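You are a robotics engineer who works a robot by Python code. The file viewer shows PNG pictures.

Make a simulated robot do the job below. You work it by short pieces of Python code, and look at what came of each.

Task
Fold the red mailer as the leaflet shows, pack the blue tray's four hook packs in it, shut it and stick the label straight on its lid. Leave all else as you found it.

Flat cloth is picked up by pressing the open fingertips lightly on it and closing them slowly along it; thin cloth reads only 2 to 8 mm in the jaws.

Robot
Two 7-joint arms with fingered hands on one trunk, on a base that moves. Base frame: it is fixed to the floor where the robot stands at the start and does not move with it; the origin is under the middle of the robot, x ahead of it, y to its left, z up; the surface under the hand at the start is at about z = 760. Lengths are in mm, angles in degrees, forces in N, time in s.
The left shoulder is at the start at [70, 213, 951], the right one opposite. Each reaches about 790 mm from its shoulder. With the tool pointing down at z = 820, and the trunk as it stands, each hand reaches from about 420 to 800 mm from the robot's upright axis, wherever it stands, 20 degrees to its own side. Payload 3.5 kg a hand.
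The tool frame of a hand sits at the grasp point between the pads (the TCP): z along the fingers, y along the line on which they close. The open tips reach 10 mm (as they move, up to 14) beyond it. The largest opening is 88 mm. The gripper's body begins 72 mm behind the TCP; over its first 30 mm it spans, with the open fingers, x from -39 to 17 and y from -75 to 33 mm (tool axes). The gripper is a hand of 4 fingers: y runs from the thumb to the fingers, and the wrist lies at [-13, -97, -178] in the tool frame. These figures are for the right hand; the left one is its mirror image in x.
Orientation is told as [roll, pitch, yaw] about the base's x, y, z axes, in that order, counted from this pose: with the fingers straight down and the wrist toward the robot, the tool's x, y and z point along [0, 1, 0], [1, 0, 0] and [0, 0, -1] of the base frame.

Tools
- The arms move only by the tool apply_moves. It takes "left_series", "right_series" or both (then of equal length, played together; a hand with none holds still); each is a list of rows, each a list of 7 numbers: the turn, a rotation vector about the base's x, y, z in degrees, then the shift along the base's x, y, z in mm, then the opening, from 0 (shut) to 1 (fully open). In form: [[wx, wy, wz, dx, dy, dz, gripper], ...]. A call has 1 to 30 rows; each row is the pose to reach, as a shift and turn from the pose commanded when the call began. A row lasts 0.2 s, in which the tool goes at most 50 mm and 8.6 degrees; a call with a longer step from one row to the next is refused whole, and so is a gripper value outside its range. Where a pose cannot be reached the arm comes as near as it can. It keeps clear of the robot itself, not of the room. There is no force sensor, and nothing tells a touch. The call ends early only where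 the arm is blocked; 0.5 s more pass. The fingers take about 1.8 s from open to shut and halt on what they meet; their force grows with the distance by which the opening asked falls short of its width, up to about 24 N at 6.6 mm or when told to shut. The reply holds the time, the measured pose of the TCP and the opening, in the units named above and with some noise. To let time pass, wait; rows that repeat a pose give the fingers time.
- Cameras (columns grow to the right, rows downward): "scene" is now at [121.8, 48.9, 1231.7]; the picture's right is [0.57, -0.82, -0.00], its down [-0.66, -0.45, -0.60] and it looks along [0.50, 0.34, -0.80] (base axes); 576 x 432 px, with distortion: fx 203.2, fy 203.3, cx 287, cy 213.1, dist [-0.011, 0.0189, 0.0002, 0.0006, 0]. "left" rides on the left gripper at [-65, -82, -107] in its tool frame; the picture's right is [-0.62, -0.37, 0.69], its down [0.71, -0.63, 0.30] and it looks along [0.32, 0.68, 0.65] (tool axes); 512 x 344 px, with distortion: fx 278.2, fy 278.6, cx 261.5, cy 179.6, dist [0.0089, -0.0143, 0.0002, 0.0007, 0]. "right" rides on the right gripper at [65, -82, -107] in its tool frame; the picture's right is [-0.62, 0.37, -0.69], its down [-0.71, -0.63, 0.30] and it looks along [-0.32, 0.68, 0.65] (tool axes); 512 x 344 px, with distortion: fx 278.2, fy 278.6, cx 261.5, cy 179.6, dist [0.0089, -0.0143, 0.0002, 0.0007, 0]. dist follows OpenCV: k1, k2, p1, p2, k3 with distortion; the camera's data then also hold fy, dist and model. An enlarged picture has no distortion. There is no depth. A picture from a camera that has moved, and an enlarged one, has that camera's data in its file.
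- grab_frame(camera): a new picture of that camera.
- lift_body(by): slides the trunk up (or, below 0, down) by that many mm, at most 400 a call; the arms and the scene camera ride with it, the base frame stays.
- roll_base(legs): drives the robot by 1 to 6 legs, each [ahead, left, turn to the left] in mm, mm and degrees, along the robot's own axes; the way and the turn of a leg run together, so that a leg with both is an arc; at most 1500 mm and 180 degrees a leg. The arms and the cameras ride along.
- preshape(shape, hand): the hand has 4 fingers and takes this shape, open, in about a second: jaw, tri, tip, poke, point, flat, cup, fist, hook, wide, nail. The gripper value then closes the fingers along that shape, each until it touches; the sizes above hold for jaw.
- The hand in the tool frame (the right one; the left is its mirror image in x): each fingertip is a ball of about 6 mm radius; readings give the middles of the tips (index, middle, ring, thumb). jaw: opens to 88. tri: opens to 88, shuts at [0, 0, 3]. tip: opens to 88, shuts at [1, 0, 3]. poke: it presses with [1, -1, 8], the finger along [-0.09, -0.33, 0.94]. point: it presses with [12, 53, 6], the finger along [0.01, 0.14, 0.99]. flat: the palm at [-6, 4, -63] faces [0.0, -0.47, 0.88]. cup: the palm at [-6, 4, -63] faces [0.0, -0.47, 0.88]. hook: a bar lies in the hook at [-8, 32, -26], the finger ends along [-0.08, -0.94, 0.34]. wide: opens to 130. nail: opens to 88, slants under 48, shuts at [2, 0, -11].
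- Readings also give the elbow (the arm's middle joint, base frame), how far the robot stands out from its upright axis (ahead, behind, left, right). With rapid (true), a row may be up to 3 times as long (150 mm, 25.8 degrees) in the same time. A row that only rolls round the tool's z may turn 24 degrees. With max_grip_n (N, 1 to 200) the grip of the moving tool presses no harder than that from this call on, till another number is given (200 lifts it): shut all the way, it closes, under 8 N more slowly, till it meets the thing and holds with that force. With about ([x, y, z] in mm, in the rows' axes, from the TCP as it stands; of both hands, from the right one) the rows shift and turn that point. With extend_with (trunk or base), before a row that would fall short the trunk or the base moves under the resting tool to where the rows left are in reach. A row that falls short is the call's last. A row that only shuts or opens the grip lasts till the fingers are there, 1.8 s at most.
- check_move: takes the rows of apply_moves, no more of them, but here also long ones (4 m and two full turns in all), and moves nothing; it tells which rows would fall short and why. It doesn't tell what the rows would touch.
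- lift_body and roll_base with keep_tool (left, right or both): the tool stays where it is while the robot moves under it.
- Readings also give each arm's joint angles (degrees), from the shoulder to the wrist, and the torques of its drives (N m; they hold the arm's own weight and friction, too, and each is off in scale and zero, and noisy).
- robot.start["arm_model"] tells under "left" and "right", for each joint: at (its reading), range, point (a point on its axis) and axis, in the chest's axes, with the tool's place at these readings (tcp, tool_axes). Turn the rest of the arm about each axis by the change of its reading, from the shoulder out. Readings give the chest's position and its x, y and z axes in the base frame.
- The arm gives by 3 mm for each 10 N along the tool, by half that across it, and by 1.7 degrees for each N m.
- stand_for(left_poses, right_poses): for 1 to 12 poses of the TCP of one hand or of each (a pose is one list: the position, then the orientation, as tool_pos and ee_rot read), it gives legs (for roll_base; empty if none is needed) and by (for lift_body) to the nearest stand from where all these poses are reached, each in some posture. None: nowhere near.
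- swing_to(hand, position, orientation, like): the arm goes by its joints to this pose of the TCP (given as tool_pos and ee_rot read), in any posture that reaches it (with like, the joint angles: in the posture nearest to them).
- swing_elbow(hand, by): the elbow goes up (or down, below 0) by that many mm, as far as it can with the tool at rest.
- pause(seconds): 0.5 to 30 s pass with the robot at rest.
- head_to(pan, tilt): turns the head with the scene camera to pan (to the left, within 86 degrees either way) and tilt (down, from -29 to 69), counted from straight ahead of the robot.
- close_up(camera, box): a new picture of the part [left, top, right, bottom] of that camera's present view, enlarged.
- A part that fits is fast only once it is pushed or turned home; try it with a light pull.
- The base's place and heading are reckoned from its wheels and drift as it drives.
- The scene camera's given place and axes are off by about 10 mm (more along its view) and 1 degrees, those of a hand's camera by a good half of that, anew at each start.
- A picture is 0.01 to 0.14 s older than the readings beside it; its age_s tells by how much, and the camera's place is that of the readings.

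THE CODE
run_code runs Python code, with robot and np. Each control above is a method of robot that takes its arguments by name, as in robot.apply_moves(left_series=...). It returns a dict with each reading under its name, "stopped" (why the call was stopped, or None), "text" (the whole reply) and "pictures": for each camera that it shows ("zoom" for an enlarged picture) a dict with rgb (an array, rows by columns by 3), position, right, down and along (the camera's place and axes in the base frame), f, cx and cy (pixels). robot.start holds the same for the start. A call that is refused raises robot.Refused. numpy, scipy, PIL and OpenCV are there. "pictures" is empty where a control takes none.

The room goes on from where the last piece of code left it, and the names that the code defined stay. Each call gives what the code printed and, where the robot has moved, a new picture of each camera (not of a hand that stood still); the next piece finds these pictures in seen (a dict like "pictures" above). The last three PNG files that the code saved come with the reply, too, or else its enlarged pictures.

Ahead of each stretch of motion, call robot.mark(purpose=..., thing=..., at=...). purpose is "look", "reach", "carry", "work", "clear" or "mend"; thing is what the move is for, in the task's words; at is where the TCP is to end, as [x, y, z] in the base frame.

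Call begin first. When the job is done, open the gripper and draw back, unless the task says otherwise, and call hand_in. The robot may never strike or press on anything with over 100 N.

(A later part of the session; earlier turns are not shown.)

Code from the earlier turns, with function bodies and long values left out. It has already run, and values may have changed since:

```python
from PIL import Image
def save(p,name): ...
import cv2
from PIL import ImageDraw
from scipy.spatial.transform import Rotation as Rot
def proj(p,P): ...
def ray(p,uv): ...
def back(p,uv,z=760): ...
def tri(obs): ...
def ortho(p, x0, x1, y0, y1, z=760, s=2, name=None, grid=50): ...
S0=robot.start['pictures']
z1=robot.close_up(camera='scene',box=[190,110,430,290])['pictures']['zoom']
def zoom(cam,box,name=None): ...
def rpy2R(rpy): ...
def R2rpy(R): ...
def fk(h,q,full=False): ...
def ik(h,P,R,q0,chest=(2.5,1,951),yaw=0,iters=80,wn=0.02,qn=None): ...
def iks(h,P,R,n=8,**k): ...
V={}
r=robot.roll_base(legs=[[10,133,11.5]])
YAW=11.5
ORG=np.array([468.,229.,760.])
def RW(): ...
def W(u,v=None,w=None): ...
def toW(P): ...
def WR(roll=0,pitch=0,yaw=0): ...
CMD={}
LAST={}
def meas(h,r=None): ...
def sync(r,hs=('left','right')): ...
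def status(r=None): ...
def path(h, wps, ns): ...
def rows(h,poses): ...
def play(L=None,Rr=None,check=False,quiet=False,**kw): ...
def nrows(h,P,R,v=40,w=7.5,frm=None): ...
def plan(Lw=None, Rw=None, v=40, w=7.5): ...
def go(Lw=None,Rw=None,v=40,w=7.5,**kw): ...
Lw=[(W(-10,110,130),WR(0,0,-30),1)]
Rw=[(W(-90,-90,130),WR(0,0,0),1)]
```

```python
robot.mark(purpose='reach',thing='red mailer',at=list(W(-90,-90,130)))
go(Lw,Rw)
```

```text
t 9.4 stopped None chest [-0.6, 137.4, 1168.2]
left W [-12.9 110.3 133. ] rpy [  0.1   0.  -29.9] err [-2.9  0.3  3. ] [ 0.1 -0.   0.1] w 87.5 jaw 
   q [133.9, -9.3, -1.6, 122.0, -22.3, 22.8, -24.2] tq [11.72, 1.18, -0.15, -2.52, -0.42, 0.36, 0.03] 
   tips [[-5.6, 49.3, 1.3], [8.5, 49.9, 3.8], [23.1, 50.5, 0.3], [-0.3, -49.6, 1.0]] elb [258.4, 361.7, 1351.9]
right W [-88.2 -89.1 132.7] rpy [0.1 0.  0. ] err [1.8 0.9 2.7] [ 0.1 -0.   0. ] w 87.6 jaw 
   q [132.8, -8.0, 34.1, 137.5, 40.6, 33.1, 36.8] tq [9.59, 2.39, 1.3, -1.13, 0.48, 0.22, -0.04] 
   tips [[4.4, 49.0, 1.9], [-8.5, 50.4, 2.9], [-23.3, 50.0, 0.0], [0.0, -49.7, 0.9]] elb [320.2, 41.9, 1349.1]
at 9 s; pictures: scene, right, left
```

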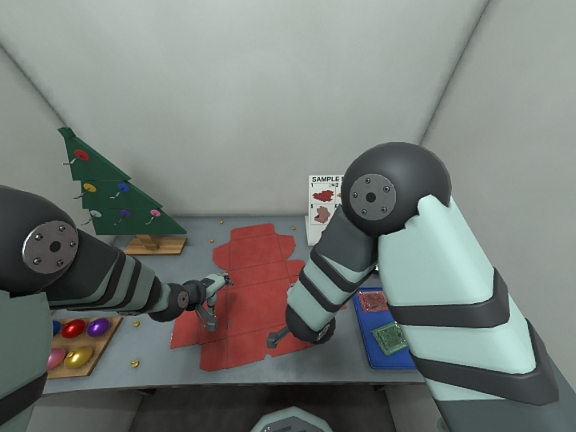

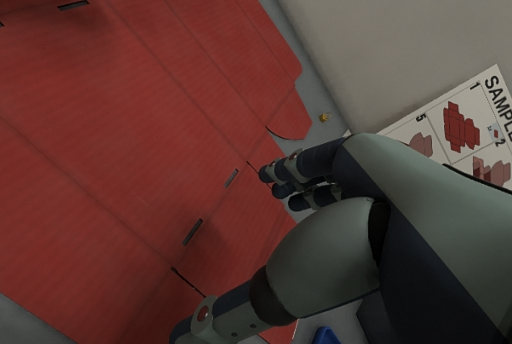

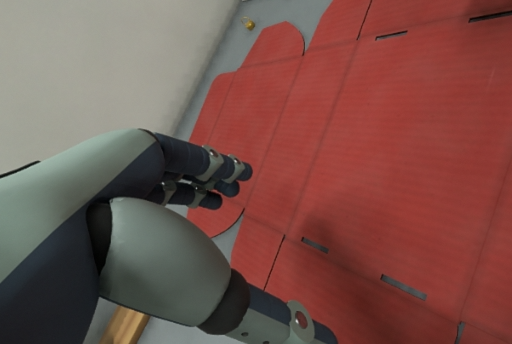

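```python
robot.mark(purpose='look',thing='leaflet',at=list(W(-90,-90,130)))
r=robot.swing_elbow(hand='right',by=-220); LAST['r']=r; status(r)
zoom('scene',[300,168,420,258],'a.png');
```

```text
t 10.8 stopped None chest [0.2, 136.8, 1170.1]
left W [-12.5 110.2 133.1] rpy [  0.    0.1 -29.9] err [-2.5  0.2  3.1] [0.  0.1 0.1] w 87.5 jaw 
   q [133.7, -9.3, -1.6, 121.9, -22.4, 22.8, -24.3] tq [11.71, 1.12, -0.44, -2.44, -0.32, 0.46, -0.04] 
   tips [[-5.6, 49.3, 1.3], [8.5, 49.9, 3.8], [23.1, 50.5, 0.3], [-0.3, -49.6, 1.0]] elb [256.5, 360.9, 1348.2]
right W [-88.5 -88.3 132.9] rpy [0.1 0.  0. ] err [1.5 1.7 2.9] [ 0.1 -0.   0. ] w 87.6 jaw 
   q [106.9, 15.9, 63.1, 136.2, 81.9, 36.7, 32.3] tq [10.29, -0.29, 4.06, -0.9, 0.35, 0.42, 0.13] 
   tips [[4.4, 49.0, 1.9], [-8.5, 50.4, 2.9], [-23.3, 50.0, 0.0], [0.0, -49.7, 0.9]] elb [392.9, -57.7, 1243.1]
at 11 s; pictures: scene, a.png
```

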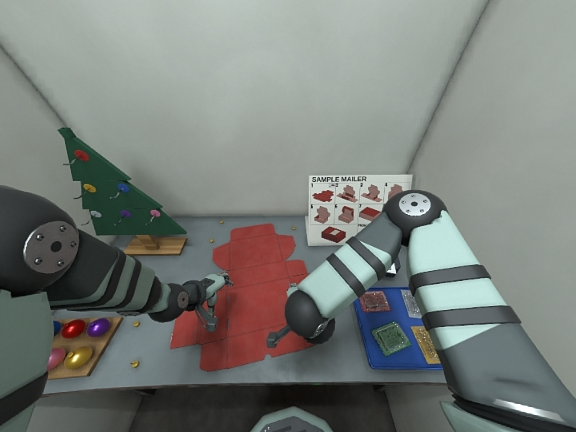

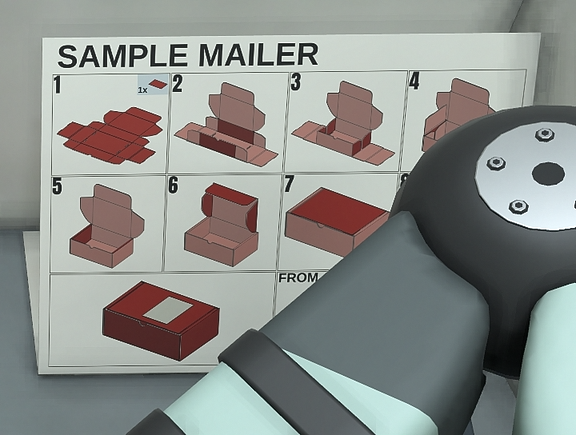

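```python
zoom('scene',[332,178,388,208],'a.png');zoom('scene',[366,178,414,210],'b.png');zoom('scene',[308,200,384,230],'c.png');
```

```text
at 11 s; pictures: a.png, b.png, c.png
```

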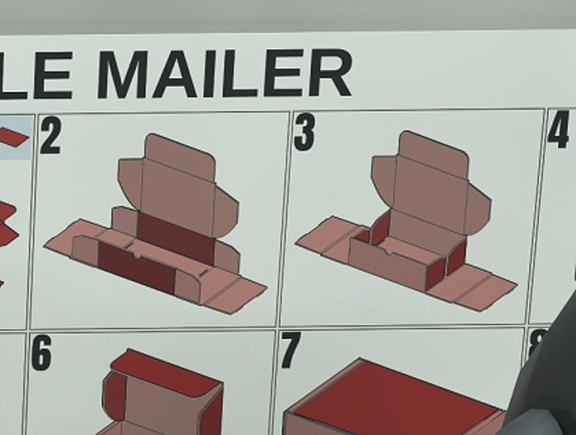

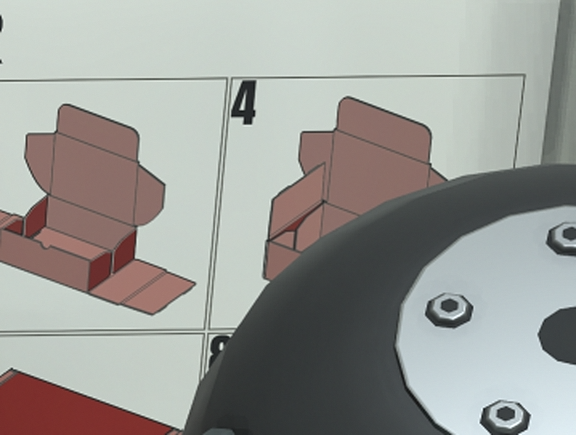

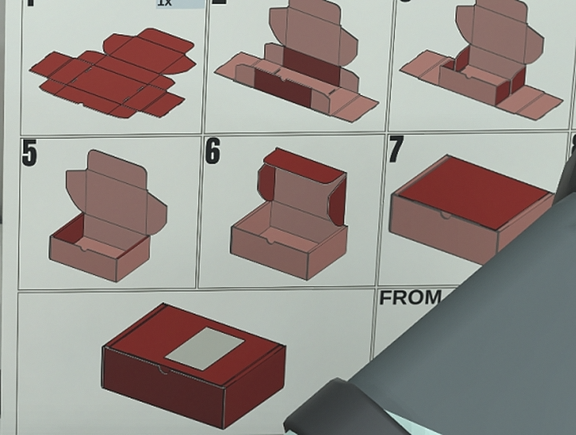

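```python
def orthoW(p,u0,u1,v0,v1,w=2,s=2,name=None,grid=50,org=None,Rm=None):
    org=ORG if org is None else org; Rm=RW() if Rm is None else Rm
    xs=u1-(np.arange(int((u1-u0)*s))+.5)/s; ys=v1-(np.arange(int((v1-v0)*s))+.5)/s
    X,Y=np.meshgrid(xs,ys,indexing='ij')
    P=org+np.stack([X,Y,np.full_like(X,w)],-1).reshape(-1,3)@Rm.T
    uv=proj(p,P).reshape(len(xs),len(ys),2).astype(np.float32)
    im=cv2.remap(p['rgb'],uv[...,0],uv[...,1],cv2.INTER_CUBIC)
    I=Image.fromarray(im)
    if grid:
        D=ImageDraw.Draw(I)
        for x in range(int(np.ceil(u0/grid)*grid),int(u1),grid):
            D.text((2,(u1-x)*s-5),str(x),fill=(255,255,0))
            for y in range(int(np.ceil(v0/grid)*grid),int(v1),grid):
                c=((v1-y)*s,(u1-x)*s); D.line([(c[0]-3,c[1]),(c[0]+3,c[1])],fill=(255,255,0));D.line([(c[0],c[1]-3),(c[0],c[1]+3)],fill=(255,255,0))
        for y in range(int(np.ceil(v0/grid)*grid),int(v1),grid):
            D.text(((v1-y)*s-8,2),str(y),fill=(255,255,0))
    if name: I.save(name)
    return I
V['s2']=zoom('scene',[160,215,360,375])
V['l2']=robot.grab_frame(camera='left')['pictures']['left']
V['r2']=robot.grab_frame(camera='right')['pictures']['right']
orthoW(V['s1'],-190,410,-310,310,name='a.png')
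orthoW(V['l2'],-190,410,-310,310,name='b.png')
orthoW(V['r2'],-190,410,-310,310,name='c.png');
```

```text
at 11 s; pictures: a.png, b.png, c.png
```

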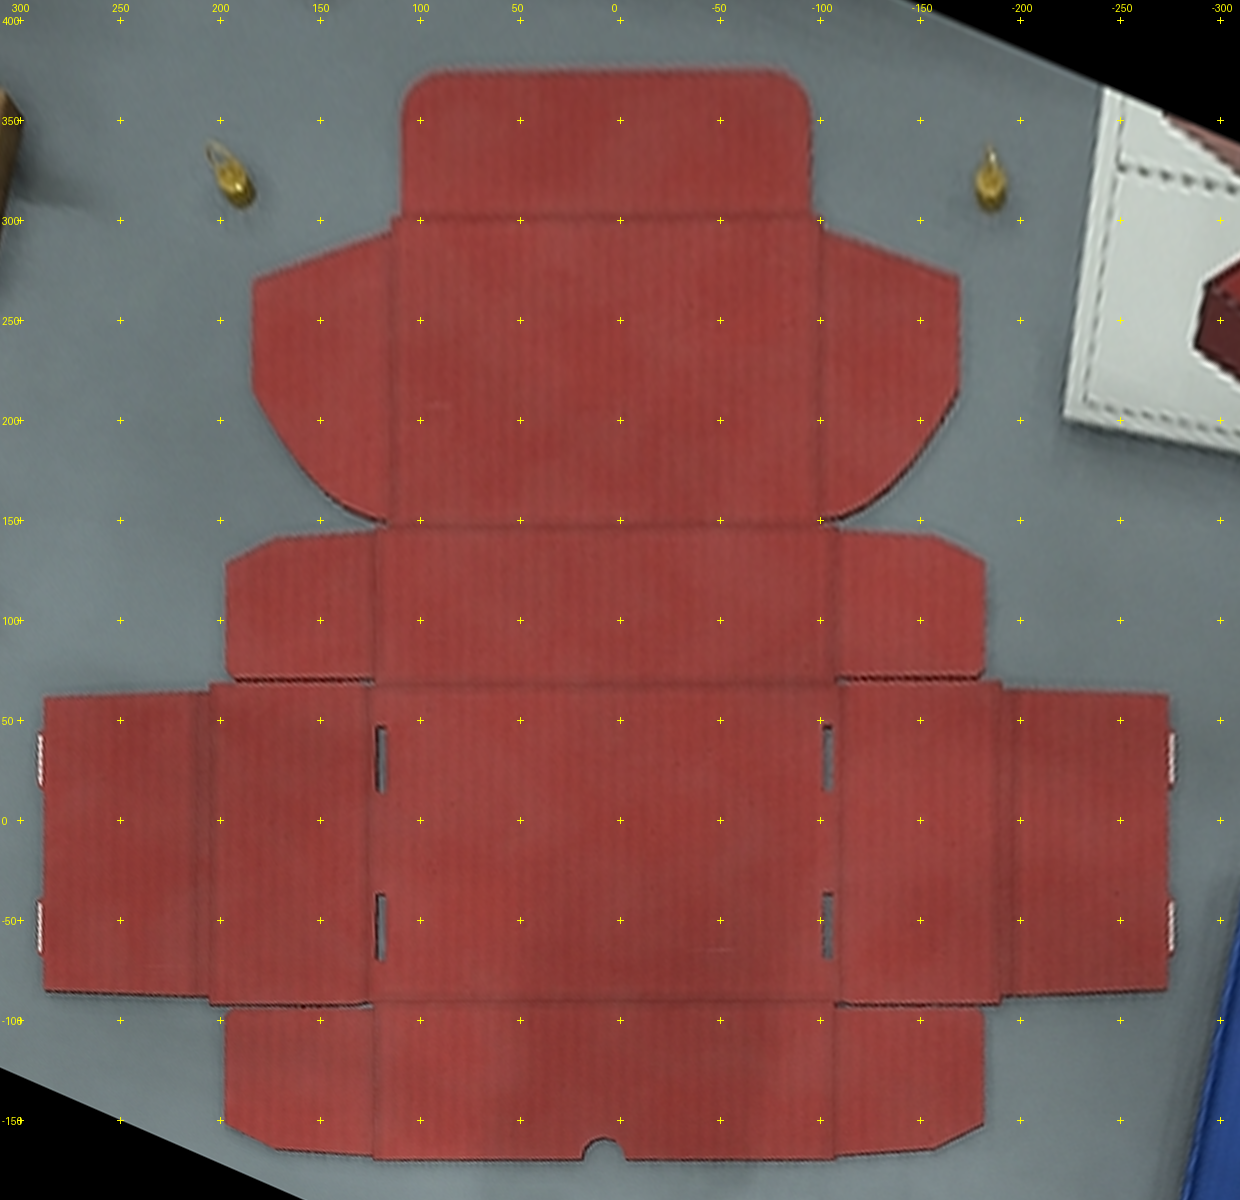

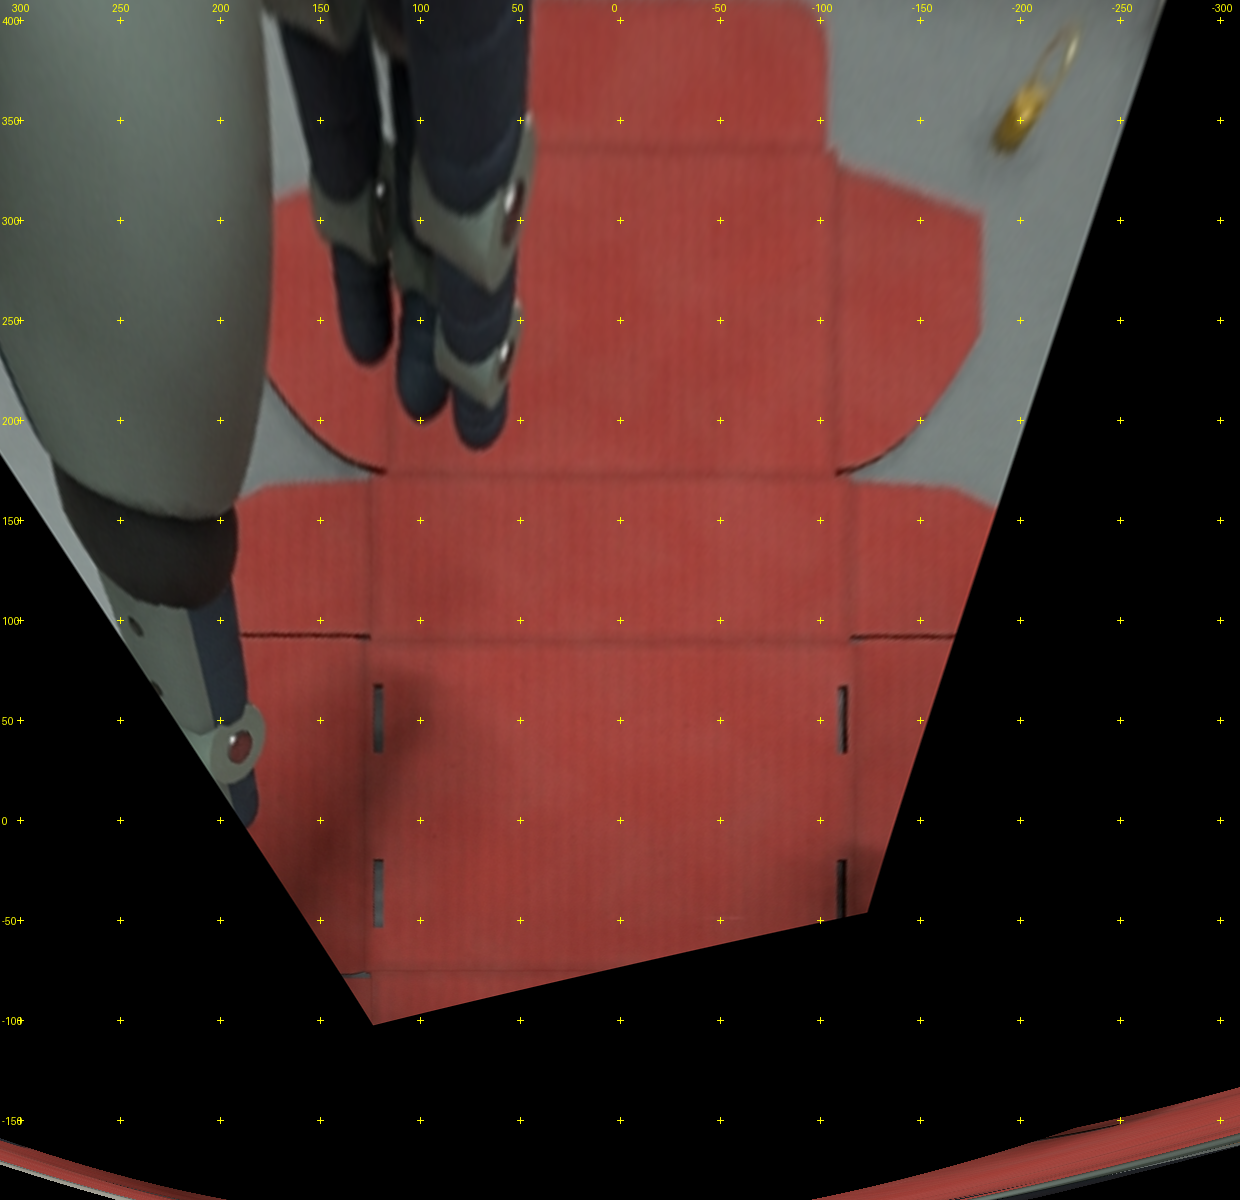

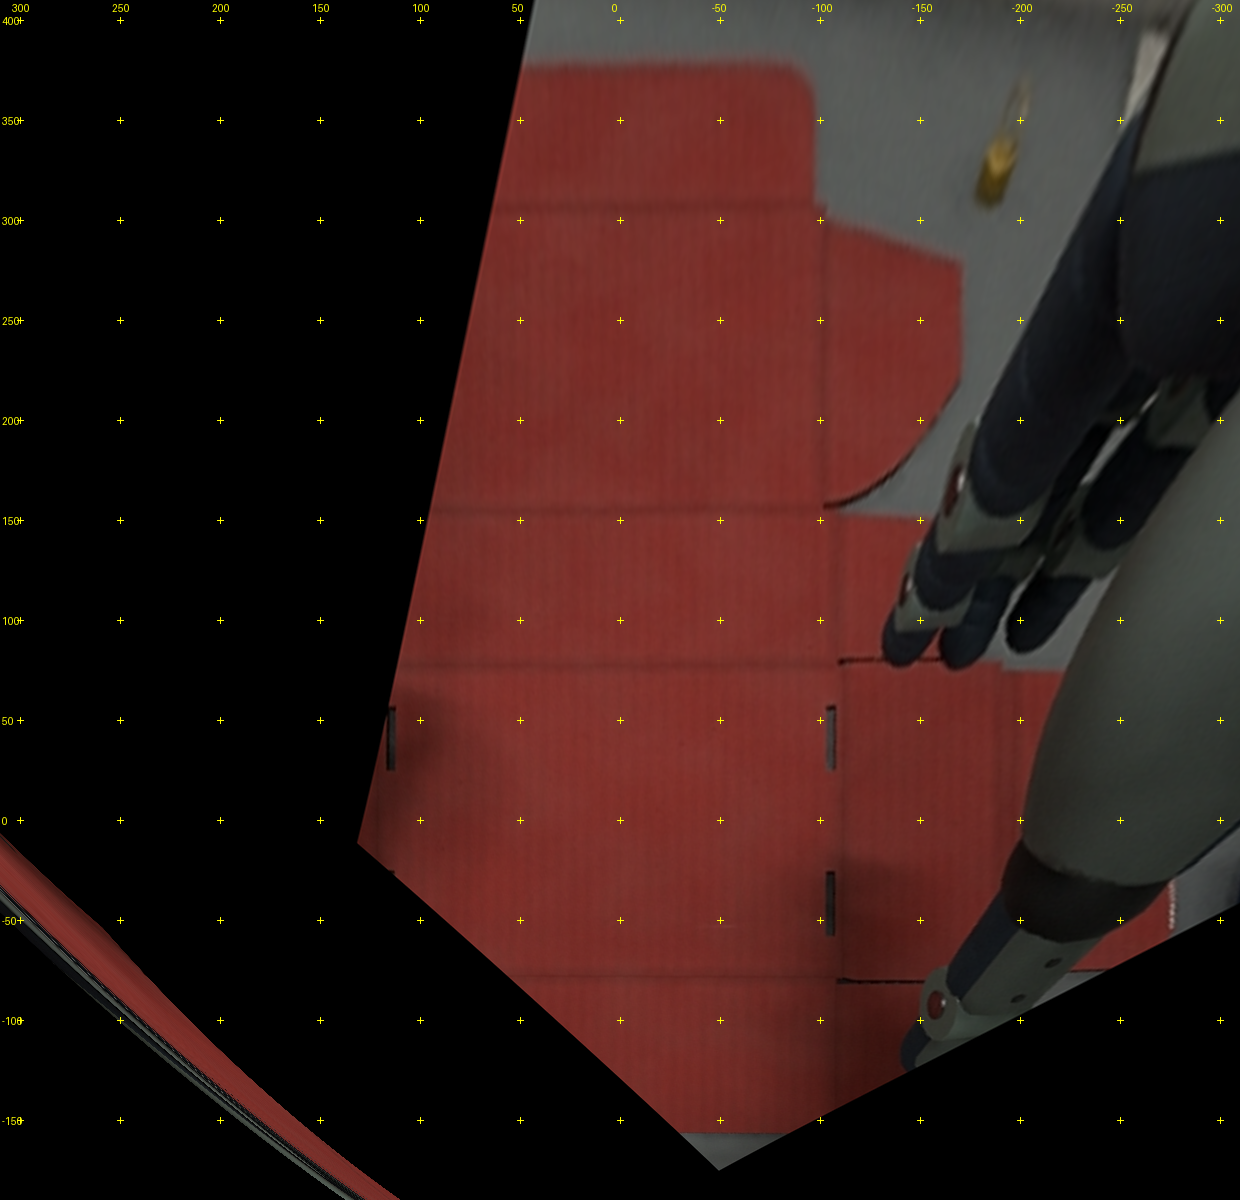

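```python
from scipy.optimize import least_squares
def feat(I):
    a=np.asarray(I).astype(np.float32)+1
    red=(a[...,0]-a[...,1])/(a[...,0]+a[...,1])
    L=np.log(a[...,0]+10); L=L-cv2.GaussianBlur(L,(0,0),6)
    return cv2.GaussianBlur(red*3+L*1.0,(0,0),1.2)
box=(-200,430,-330,330)
def px(uv): return np.array([(box[3]-uv[1])*2-.5,(box[1]-uv[0])*2-.5])
def ipx(c): return np.array([box[1]-(c[1]+.5)/2,box[3]-(c[0]+.5)/2])
ref=feat(orthoW(V['s1'],*box,grid=0))
FP=[(31,120),(-53,120),(31,-104),(-53,-104),(70,124),(70,-109),(-92,124),(-92,-109),(148,118),(148,-104),(300,113),(300,-99),(270,183),(270,-169),(215,183),(215,-169),(130,196),(130,-182),(69,200),(69,-186),(62,288),(62,-274),(-85,288),(-85,-274),(-93,201),(-93,-186),(-152,197),(-152,-182),(-163,8),(368,103),(368,-89),(-169,123),(-169,-108)]
off0={'s0':(9,-8),'l0':(22,0),'r0':(8,-3),'s1':(0,0),'l1':(20,-3),'r1':(8,-3),'s2':(0,0),'l2':(21,-3),'r2':(9,-3)}
obs=[]
for k in off0:
    O=orthoW(V[k],*box,grid=0); f=feat(O); valid=(np.asarray(O).sum(-1)>0)
    out=[]
    for j,uv in enumerate(FP):
        c=np.round(px(uv)).astype(int); h=40 if j<4 else 26; s=30
        c2=np.round(px(np.add(uv,off0[k]))).astype(int)
        T=ref[c[1]-h:c[1]+h+1,c[0]-h:c[0]+h+1]; y0,x0=c2[1]-h-s,c2[0]-h-s
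        if min(y0,x0)<0: continue
        S=f[y0:c2[1]+h+s+1,x0:c2[0]+h+s+1]
        m=cv2.matchTemplate(S,T,cv2.TM_CCOEFF_NORMED); _,mx,_,(bx,by)=cv2.minMaxLoc(m)
        if mx<0.85 or bx in(0,m.shape[1]-1) or by in(0,m.shape[0]-1): continue
        if not valid[y0+by:y0+by+2*h+1,x0+bx:x0+bx+2*h+1].all(): continue
        dx=.5*(m[by,bx-1]-m[by,bx+1])/(m[by,bx-1]-2*mx+m[by,bx+1]); dy=.5*(m[by-1,bx]-m[by+1,bx])/(m[by-1,bx]-2*mx+m[by+1,bx])
        q=ipx(np.array([x0+bx+dx+h,y0+by+dy+h])+(px(uv)-c))
        obs.append((k,j,proj(V[k],W(q[0],q[1],2))[0])); out.append((j,tuple((q-uv).round(1))))
    print(k,len(out),[(j,float(a),float(b)) for j,(a,b) in out])
```

```text
s0 29 [(0, 7.1, -8.0), (1, 5.7, -8.4), (2, 7.8, -11.9), (3, 6.2, -12.0), (8, 10.0, -5.4), (9, 11.1, -14.6), (10, 14.0, -6.9), (11, 15.0, -11.4), (12, 13.6, -5.5), (13, 14.7, -13.0), (14, 11.3, -5.8), (15, 12.7, -12.9), (16, 9.7, -6.1), (17, 11.0, -13.2), (18, 8.3, -6.4), (19, 9.3, -13.4), (20, 8.0, -5.0), (21, 9.5, -15.0), (22, 4.8, -5.9), (23, 6.0, -14.8), (24, 5.0, -7.2), (25, 5.7, -13.5), (26, 4.1, -7.6), (27, 5.0, -13.4), (28, 4.2, -10.6), (29, 16.6, -6.8), (30, 17.0, -11.0), (31, 3.9, -8.8), (32, 4.3, -13.1)]
l0 11 [(0, 20.1, -3.8), (1, 16.9, -3.7), (4, 21.9, -3.8), (6, 15.7, -2.4), (8, 25.7, -2.0), (10, 33.9, -4.1), (12, 33.5, -0.8), (14, 29.0, -0.9), (16, 25.6, -0.4), (18, 22.8, -0.1), (20, 23.2, 4.0)]
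r0 8 [(9, 9.9, -3.1), (11, 7.2, -3.7), (13, 7.2, -2.4), (15, 8.3, -2.1), (17, 9.3, -1.3), (19, 10.1, -1.0), (21, 9.4, 0.0), (30, 5.8, -3.9)]
s1 33 [(0, -0.0, 0.0), (1, -0.0, 0.0), (2, -0.0, 0.0), (3, -0.0, -0.0), (4, 0.0, 0.0), (5, -0.0, 0.0), (6, 0.0, 0.0), (7, -0.0, -0.0), (8, -0.0, 0.0), (9, 0.0, -0.0), (10, 0.0, 0.0), (11, 0.0, -0.0), (12, -0.0, -0.0), (13, -0.0, 0.0), (14, 0.0, -0.0), (15, 0.0, 0.0), (16, -0.0, -0.0), (17, -0.0, 0.0), (18, 0.0, 0.0), (19, 0.0, -0.0), (20, -0.0, -0.0), (21, -0.0, 0.0), (22, 0.0, -0.0), (23, 0.0, 0.0), (24, -0.0, 0.0), (25, -0.0, -0.0), (26, 0.0, -0.0), (27, 0.0, 0.0), (28, 0.0, -0.0), (29, -0.0, -0.0), (30, -0.0, 0.0), (31, 0.0, 0.0), (32, 0.0, 0.0)]
l1 20 [(0, 17.1, -2.9), (1, 15.5, -2.6), (4, 18.3, -2.4), (5, 16.5, -7.5), (6, 15.0, -2.2), (8, 20.1, -3.1), (9, 17.8, -7.6), (10, 24.4, -3.7), (11, 21.1, -8.2), (12, 23.9, -1.7), (13, 19.9, -9.6), (14, 21.9, -1.6), (15, 19.1, -9.1), (16, 20.0, -1.2), (17, 16.8, -8.8), (18, 18.8, -0.9), (20, 19.2, 1.4), (24, 15.3, -1.0), (29, 25.8, -4.1), (30, 23.5, -8.6)]
r1 9 [(9, 10.9, -2.6), (11, 9.4, -3.0), (13, 9.1, -2.2), (15, 9.7, -2.0), (17, 10.1, -1.5), (19, 10.4, -1.2), (21, 9.6, -0.6), (29, 10.4, -4.7), (30, 9.1, -3.2)]
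s2 19 [(0, -0.4, -1.4), (1, -0.4, -1.5), (5, 0.7, -1.9), (6, -0.4, -1.9), (9, 1.1, -2.7), (10, 1.1, -0.7), (11, 1.6, -2.0), (12, 0.9, -0.5), (13, 1.7, -2.6), (14, 0.5, -0.5), (15, 1.4, -2.5), (17, 0.9, -2.8), (22, -0.7, -1.0), (24, -0.7, -1.4), (26, -0.4, -1.7), (28, -0.4, -2.4), (29, 1.3, -0.6), (30, 2.1, -1.6), (32, -0.5, -1.6)]
l2 11 [(0, 20.0, 1.4), (1, 16.7, 1.2), (2, 19.5, -7.1), (5, 20.8, -7.1), (8, 26.4, 5.0), (9, 24.5, -8.7), (11, 31.9, -7.9), (13, 30.9, -11.2), (14, 10.0, -7.0), (15, 28.2, -10.5), (16, 30.0, -3.7)]
r2 8 [(2, 9.9, -1.4), (3, 10.8, -1.2), (7, 11.9, -0.2), (9, 8.0, -3.9), (11, 5.0, -2.0), (13, 6.8, -1.3), (15, 7.2, -1.0), (30, 4.0, -2.4)]
at 11 s; pictures: none, as the robot has not moved
```

```python
def corr(p,e,odo=None):
    M=np.stack([p['right'],p['down'],p['along']],1).astype(float)
    U,_,Vt=np.linalg.svd(M); M=U@Vt
    pos=np.array(p['position'],float)+M@e[:3]; M2=M@Rot.from_rotvec(np.radians(e[3:6])).as_matrix()
    if odo is not None:
        Rz=Rot.from_euler('z',odo[2],degrees=True).as_matrix(); pos=Rz@pos+np.array([odo[0],odo[1],0]); M2=Rz@M2
    q=dict(p); q.update(position=pos,right=M2[:,0],down=M2[:,1],along=M2[:,2]); return q
ci={'s':0,'l':1,'r':2}; nP=len(FP); keys=list(off0)
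def unpack(x): return x[:18].reshape(3,6),x[18:21],x[21],x[22:22+2*nP].reshape(nP,2),x[22+2*nP:].reshape(len(keys),6)
def res(x,ret=False):
    E,odo,zt,P,dv=unpack(x); out=[]
    cams={k:corr(V[k],E[ci[k[0]]]+dv[i],odo if k[1] in'01' else None) for i,k in enumerate(keys)}
    for k,j,uv in obs:
        X=W(P[j,0],P[j,1],zt); d=np.linalg.norm(X-cams[k]['position'])
        out.append((proj(cams[k],X)[0]-uv)*d/V[k]['f']/0.5)
    if ret: return np.array(out)*.5
    pri=[E[0]/[6,6,10,.7,.7,.7],E[1]/[3.5,3.5,5,.4,.4,.4],E[2]/[3.5,3.5,5,.4,.4,.4],odo/[3,3,.3],[(zt-2)/5],(dv/[.4,.4,.4,.06,.06,.06]).ravel()]
    return np.concatenate([np.ravel(out)]+pri)
x0=np.r_[np.zeros(21),2,np.ravel(FP),np.zeros(6*len(keys))]
sol=least_squares(res,x0,loss='soft_l1',f_scale=2,max_nfev=25)
E,odo,zt,P,dv=unpack(sol.x); print(E.round(2),odo.round(2),zt)
cov=np.linalg.inv(sol.jac.T@sol.jac); sd=np.sqrt(np.diag(cov)); print(sd[:26].round(2))
rr=res(sol.x,True); print(np.sqrt((rr**2).mean()),np.median(np.abs(rr)))
print(np.c_[FP,P].round(1))
```

```text
[[ 2.59 -7.36 12.65 -0.13 -0.54 -0.13]
 [ 8.11 -0.52 -0.93 -0.59  0.08 -0.4 ]
 [ 2.69  2.75 -5.85  0.63 -0.05 -0.49]] [-0.75  2.51  0.08] 8.072845084758931
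[1.21 2.14 2.28 0.08 0.15 0.15 2.42 1.75 2.33 0.16 0.11 0.14 2.05 1.91
 2.5  0.17 0.14 0.16 0.65 0.72 0.06 2.97 1.99 2.08 1.85 1.88]
1.031805706620879 0.15013029811132247
[[  31.   120.    36.3  118. ]
 [ -53.   120.   -46.8  117.1]
 [  31.  -104.    37.9 -103.7]
 [ -53.  -104.   -45.1 -104.6]
 [  70.   124.    75.1  122.4]
 [  70.  -109.    76.6 -108.3]
 [ -92.   124.   -85.2  120.8]
 [ -92.  -109.   -83.2 -109.5]
 [ 148.   118.   152.6  118.5]
 [ 148.  -104.   153.8 -103.2]
 [ 300.   113.   302.9  114. ]
 [ 300.   -99.   303.9  -96.1]
 [ 270.   183.   273.   183.1]
 [ 270.  -169.   274.9 -165.7]
 [ 215.   183.   218.   182.3]
 [ 215.  -169.   220.6 -166.1]
 [ 130.   196.   134.1  194.3]
 [ 130.  -182.   136.4 -179.9]
 [  69.   200.    73.7  197.9]
 [  69.  -186.    76.1 -184.3]
 [  62.   288.    66.1  285.3]
 [  62.  -274.    69.8 -271.3]
 [ -85.   288.   -79.7  283.6]
 [ -85.  -274.   -75.3 -272.5]
 [ -93.   201.   -87.   197.1]
 [ -93.  -186.   -83.9 -185.9]
 [-152.   197.  -145.1  192.6]
 [-152.  -182.  -142.  -182.5]
 [-163.     8.  -154.5    5.1]
 [ 368.   103.   370.2  104.7]
 [ 368.   -89.   371.2  -85.5]
 [-169.   123.  -161.4  119. ]
 [-169.  -108.  -159.6 -109.5]]
at 11 s; pictures: none, as the robot has not moved
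```

```python
CE={'scene':E[0].copy(),'left':E[1].copy(),'right':E[2].copy()}
def cz(cam,box=None,name=None):
    p=zoom(cam,box) if box is not None else robot.grab_frame(camera=cam)['pictures'][cam]
    q=corr(p,CE[cam]); q['raw']=p; q['cam']=cam
    if name: save(p,name)
    return q
def tips(h,r=None):
    r=r or LAST['r']; P,R=meas(h,r); return P+np.array(r[h+'_fingertips'])@R.T
def draw(p,name,balls=(),lines=(),sc=2,col=(0,255,0)):
    I=Image.fromarray(p['rgb']).resize((p['rgb'].shape[1]*sc,p['rgb'].shape[0]*sc),Image.BICUBIC); D=ImageDraw.Draw(I)
    for b in balls:
        d=b-p['position']; d/=np.linalg.norm(d); a=np.cross(d,[0.3,0.2,1]);a/=np.linalg.norm(a); c=np.cross(d,a)
        t=np.linspace(0,2*np.pi,25); q=(proj(p,b+6*(np.outer(np.cos(t),a)+np.outer(np.sin(t),c)))+.5)*sc-.5
        if q.min()>-5000: D.line([tuple(x) for x in q],fill=(255,255,0))
    for l in lines:
        l=np.array(l); l=np.concatenate([np.linspace(l[i],l[i+1],6) for i in range(len(l)-1)])
        q=(proj(p,l)+.5)*sc-.5
        for i in range(len(q)-1):
            if min(q[i].min(),q[i+1].min())>-5000 and max(q[i].max(),q[i+1].max())<8000: D.line([tuple(q[i]),tuple(q[i+1])],fill=col)
    if name: I.save(name)
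    return I
ta=cz('left',[170,130,290,220]); tb=cz('right',[230,130,350,220]); tc=cz('scene',[185,265,265,340])
draw(ta,'a.png',tips('left'));draw(tb,'b.png',tips('right'));draw(tc,'c.png',tips('left'));
```

```text
at 11 s; pictures: a.png, b.png, c.png
```

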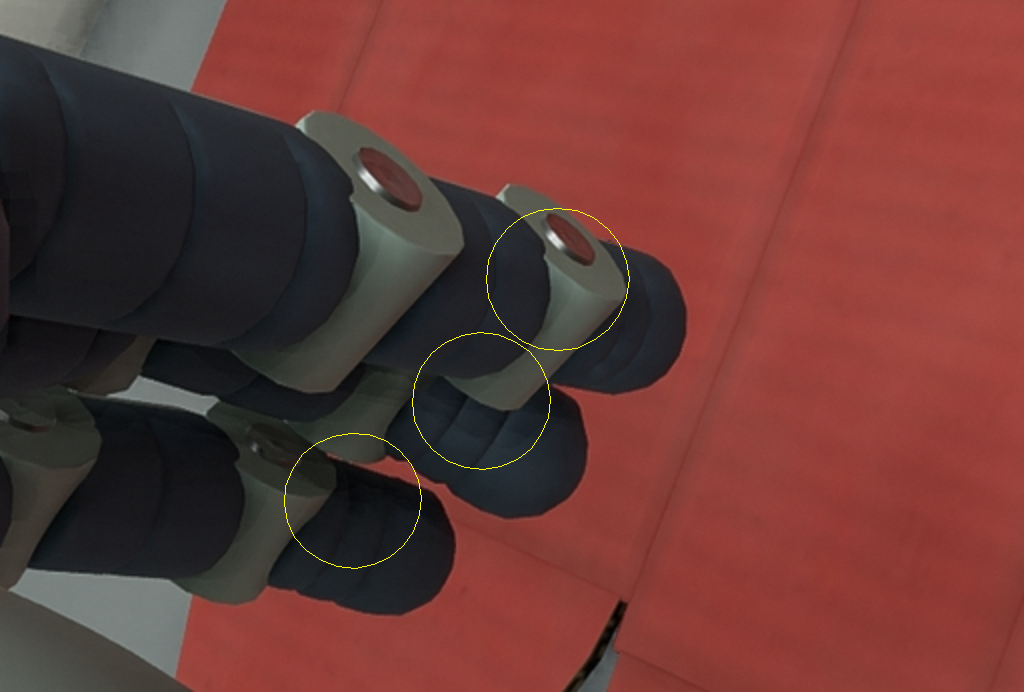

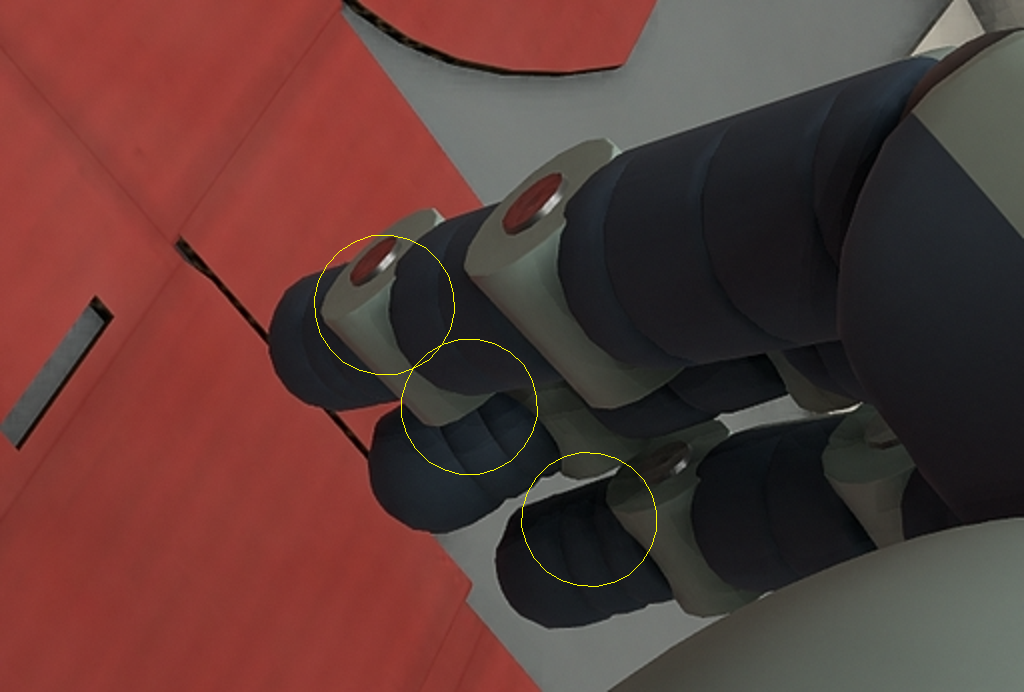

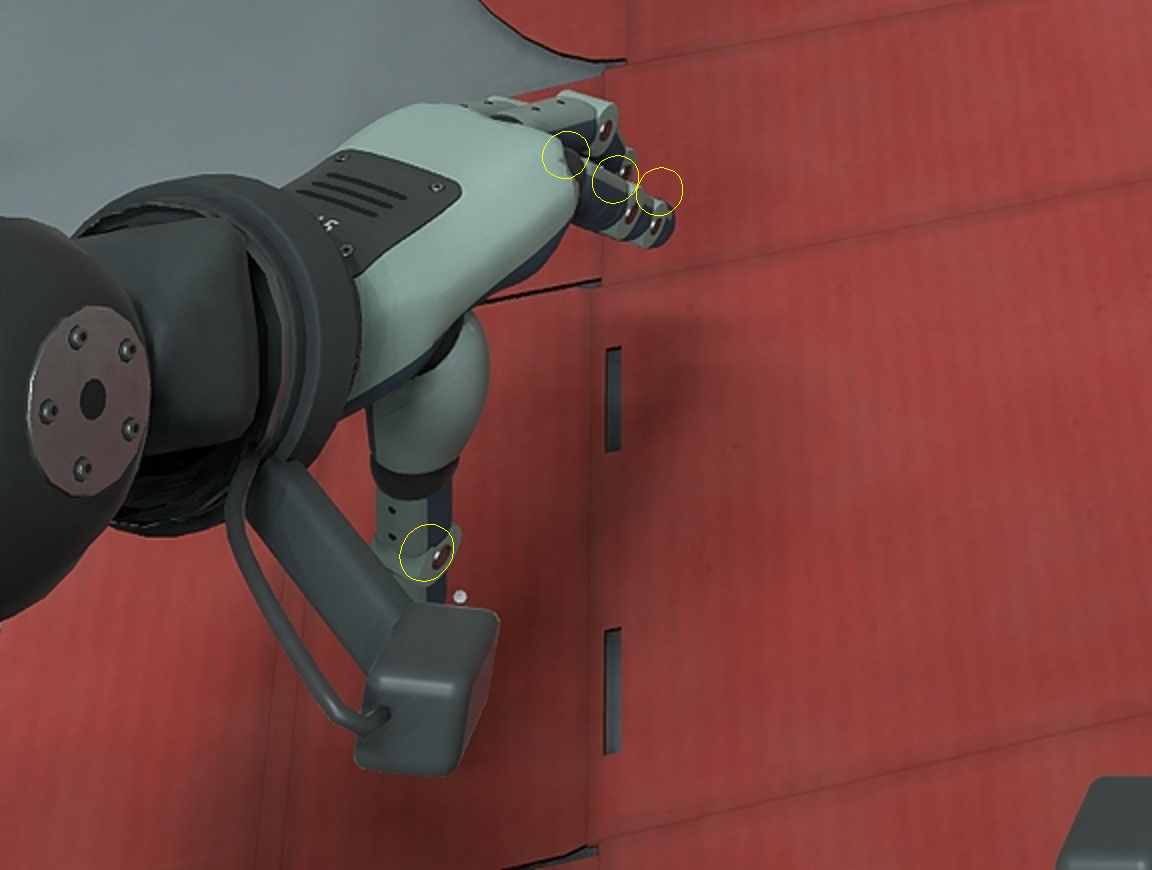

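```python
tl=tips('left');tr=tips('right')
h2=lambda u,v:((u+.5)/2-.5,(v+.5)/2-.5)
tobs=[(ta['raw'],1,tl[0],h2(614,321)),(ta['raw'],1,tl[1],h2(515,447)),(ta['raw'],1,tl[2],h2(386,545)),
      (tb['raw'],2,tr[0],h2(340,338)),(tb['raw'],2,tr[1],h2(440,461)),(tb['raw'],2,tr[2],h2(565,558)),(tc['raw'],0,tl[0],h2(654,223))]
obs=[o for o,e in zip(obs,rr) if np.abs(e).max()<2]
def res2(x):
    E=x[:18].reshape(3,6); out=[res(x)]
    for p,c,X,uv in tobs:
        q=corr(p,E[c]); out.append((proj(q,X)[0]-uv)*np.linalg.norm(X-q['position'])/p['f']/0.8)
    return np.concatenate(out)
s1=least_squares(res,sol.x,max_nfev=15); s2=least_squares(res2,sol.x,max_nfev=15)
for s in(s1,s2):
    E_,odo_,zt_,P_,dv_=unpack(s.x); print(s.cost,E_.round(2),odo_.round(2),zt_,P_[:4].mean(0), np.sqrt((res(s.x,True)**2).mean()))
print((res2(s2.x)[-14:]*.8).round(1))
```

```text
46.717990022128035 [[  2.26 -11.43  15.73  -0.14  -0.4    0.18]
 [  3.63  -1.1    6.91  -0.32   0.22  -0.2 ]
 [  4.98  -1.58  -0.04   0.45  -0.11  -0.17]] [0.31 1.03 0.1 ] 3.667181837303276 [4.75787688 6.1075624 ] 0.24688929836602447
50.7794528887444 [[  2.4  -12.29  16.05  -0.12  -0.3    0.3 ]
 [  2.98  -2.6    7.69  -0.23   0.24  -0.09]
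 [  6.07  -1.74   0.78   0.36  -0.06  -0.05]] [0.14 0.78 0.1 ] 3.991551960814009 [5.94875235 4.87997375] 0.24760181765510303
[-0.7 -0.4  0.8 -0.3  0.3  0.2  0.5  0.6 -0.3 -1.1 -0.3  0.4 -0.4 -0.5]
at 11 s; pictures: none, as the robot has not moved
```

```python
E,odo,zt,P,dv=unpack(s2.x)
CE={'scene':E[0].copy(),'left':E[1].copy(),'right':E[2].copy()}
pairs=[(0,2),(1,3),(4,5),(6,7),(8,9),(10,11),(12,13),(14,15),(16,17),(18,19),(20,21),(22,23),(24,25),(26,27)]
d=np.sum([P[a]-P[b] for a,b in pairs],0); dy=-np.degrees(np.arctan2(d[0],d[1])); print('dyaw',dy)
c=P[:4].mean(0); ORG=W(c[0],c[1],0); YAW+=dy; ORG[2]=761.0; print(ORG,YAW)
VC={k:corr(V[k],E[ci[k[0]]]+dv[i],odo if k[1] in'01' else None) for i,k in enumerate(keys)}
orthoW(VC['s1'],-170,180,-10,300,w=3,s=3.5,grid=10*5,name='a.png')
orthoW(VC['s1'],130,400,-10,220,w=3,s=3.5,name='b.png')
zoom('right',[160,160,260,290],'c.png');
```

```text
dyaw -0.1127432687562637
[472.8564191  234.96799731 761.        ] 11.387256731243736
at 11 s; pictures: a.png, b.png, c.png
```

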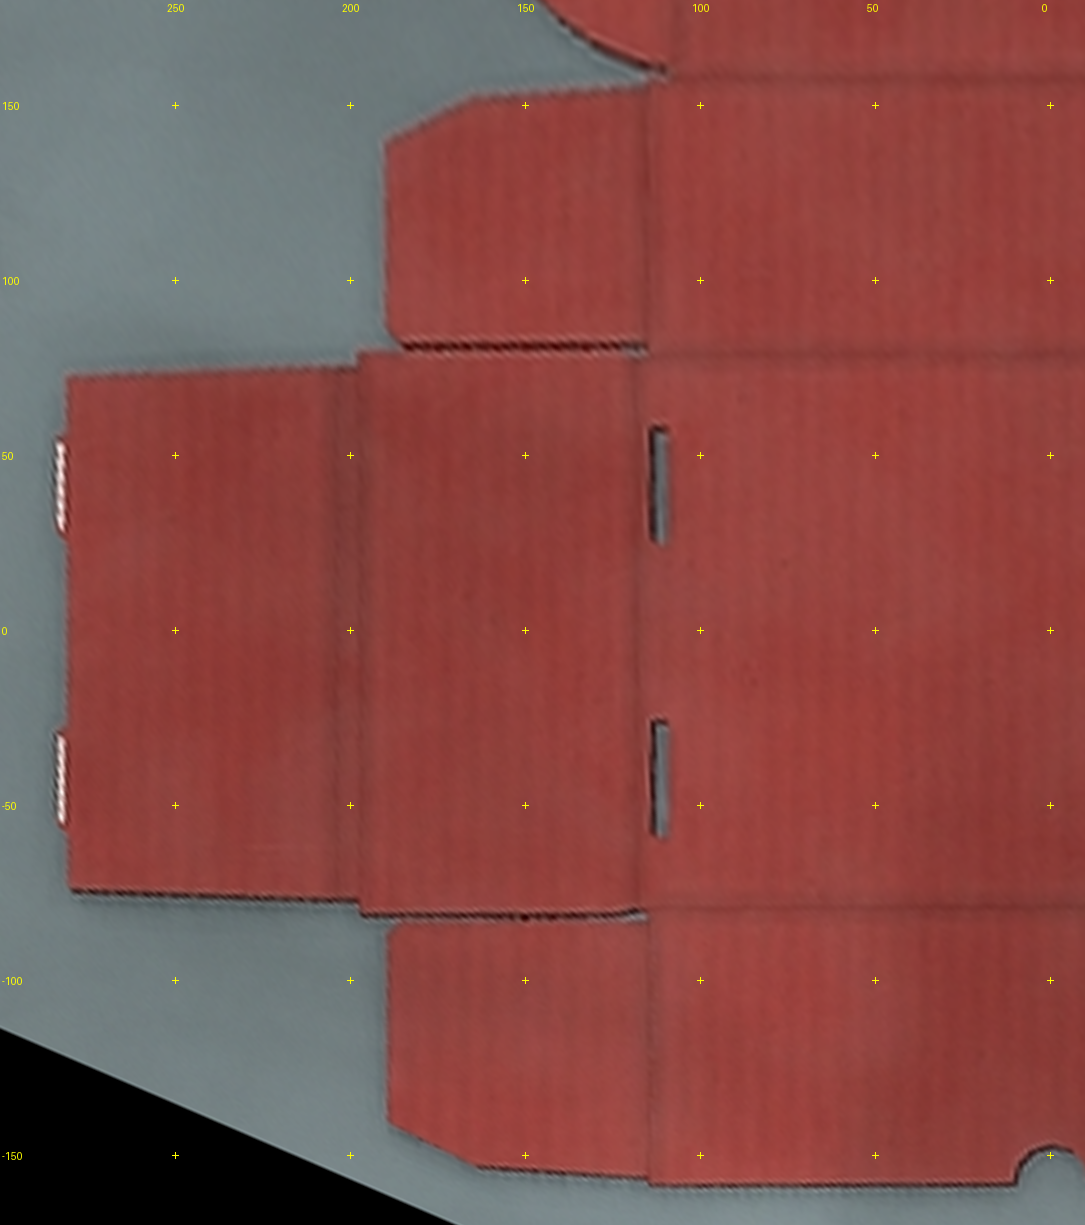

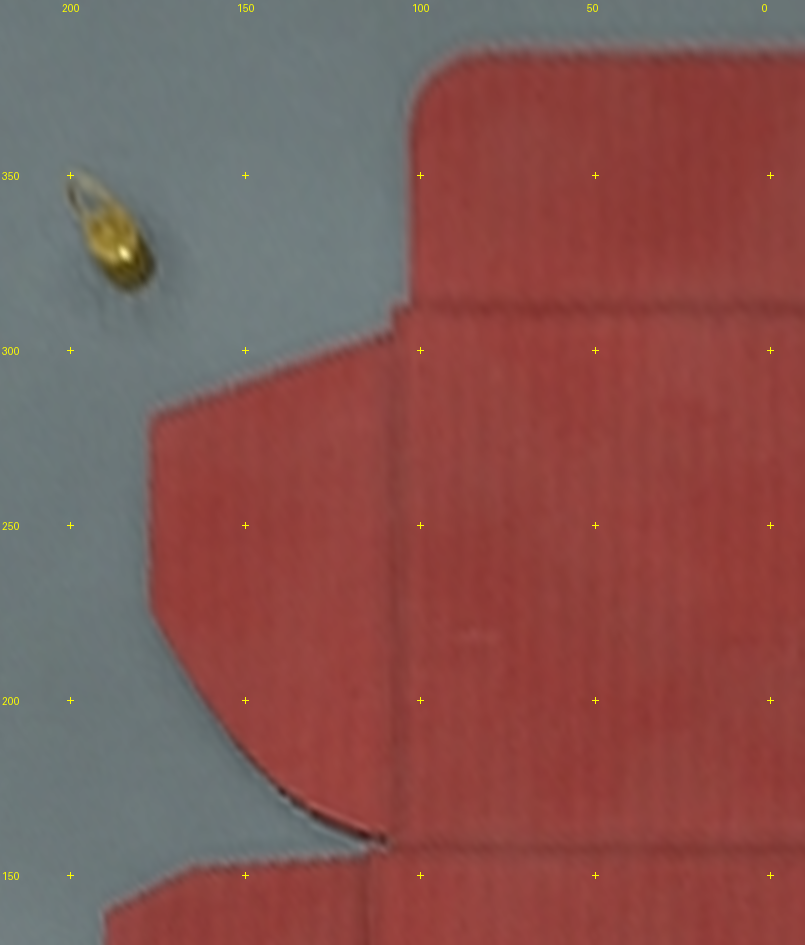

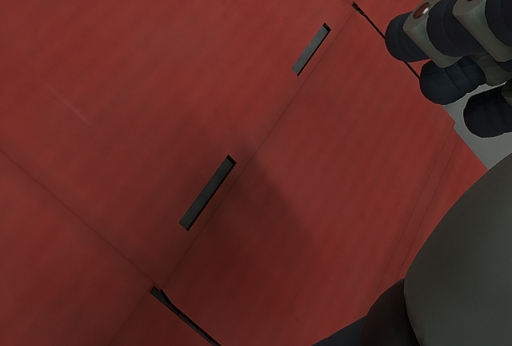

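```python
robot.mark(purpose='reach',thing='front wall of the mailer',at=list(W(-140,-50,20)))
r=robot.preshape(shape='nail',hand='right'); sync(r); print(r['text'])
go(None,[(W(-120,-60,70),WR(0,0,10),0.45)],v=25)
cz('right',[130,130,400,344],'a.png');
```

```text
t: 11.7
left_tool_pos: [434.1, 333.8, 893.3]
left_ee_rot: [0.0, 0.1, -18.4]
left_width: 87.5
left_shape: jaw
left_fingertips: [[-5.6, 49.3, 1.3], [8.5, 49.9, 3.8], [23.1, 50.5, 0.3], [-0.3, -49.6, 1.0]]
left_joint angles: [133.7, -9.3, -1.6, 121.9, -22.4, 22.8, -24.3]
left_joint torques: [12.09, 1.3, -0.32, -2.35, -0.36, 0.36, 0.03]
left_elbow: [256.5, 360.9, 1348.2]
right_tool_pos: [399.0, 125.0, 892.8]
right_ee_rot: [0.1, 0.0, 11.5]
right_width: 86.0
right_shape: nail
right_fingertips: [[0.1, 47.5, 1.3], [-6.6, -3.2, -38.6], [-21.5, -6.6, -41.3], [0.0, -49.7, 0.9]]
right_joint angles: [107.0, 15.9, 63.0, 136.1, 81.7, 36.6, 32.2]
right_joint torques: [10.78, 0.85, 4.37, -0.97, 0.27, 0.3, 0.03]
right_elbow: [391.8, -58.7, 1243.5]
trunk travel left (down, up): [-732.0, 108.0]
robot x, y, heading: [-3.6, 139.3, 11.5]
stands out: [535.0, 265.0, 274.0, 344.0]
chest position: [0.3, 136.8, 1169.9]
chest axes: [[0.9797, 0.2005, -0.0032], [-0.2005, 0.9797, 0.0001], [0.0032, 0.0005, 1.0]]
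head pan, tilt: [-12.1, 41.9]
t 13.6 stopped None chest [0.2, 137.5, 1166.2]
left W [-18.5 104.8 132.2] rpy [ -0.    0.1 -29.8] err [-0.1  0.2 -0.1] [0. 0. 0.] w 87.5 jaw 
   q [134.2, -9.3, -1.6, 122.1, -22.4, 22.5, -24.2] tq [12.24, 1.58, -0.18, -2.23, -0.35, 0.37, 0.03] 
   tips [[-5.6, 49.3, 1.3], [8.5, 49.9, 3.8], [23.1, 50.5, 0.3], [-0.3, -49.6, 1.0]] elb [256.1, 358.1, 1347.3]
right W [-121.1  -60.6   66. ] rpy [-0.3 -0.1 10. ] err [-1.1 -0.6 -4. ] [-0.3 -0.2  0. ] w 39.4 nail 
   q [103.2, 2.8, 49.6, 132.1, 68.8, 48.6, 29.4] tq [10.78, 0.49, 3.95, 0.14, 0.38, 0.26, 0.1] 
   tips [[1.6, 23.4, -10.0], [-6.8, -2.9, -40.2], [-21.4, -6.2, -47.9], [0.3, -26.9, -10.7]] elb [388.3, 6.8, 1216.0]
at 14 s; pictures: scene, right, a.png
```

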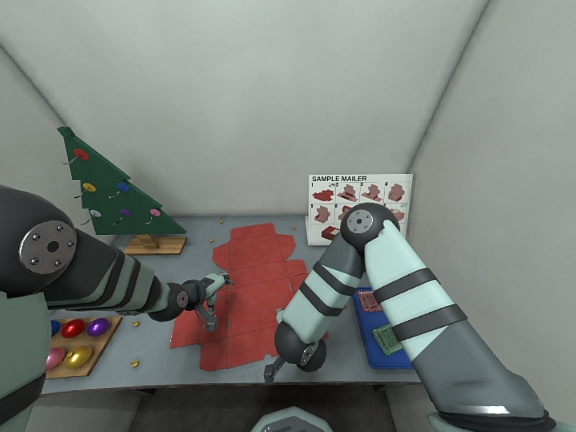

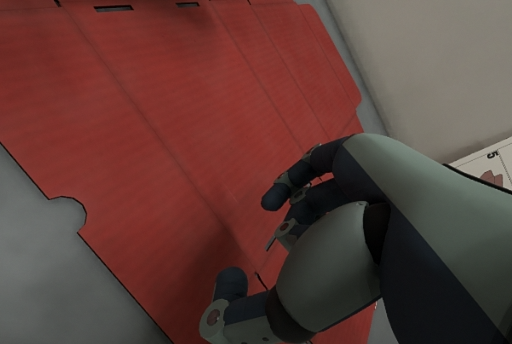

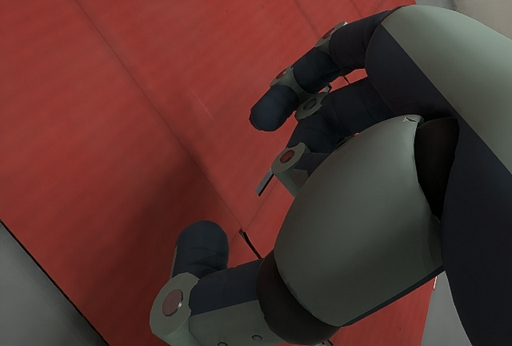

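```python
a=cz('right',[170,150,330,344]); draw(a,'a.png',tips('right'))
zoom('scene',[370,178,418,235],'b.png')
b=cz('left'); draw(b,'c.png',tips('right'));
```

```text
at 14 s; pictures: a.png, b.png, c.png
```

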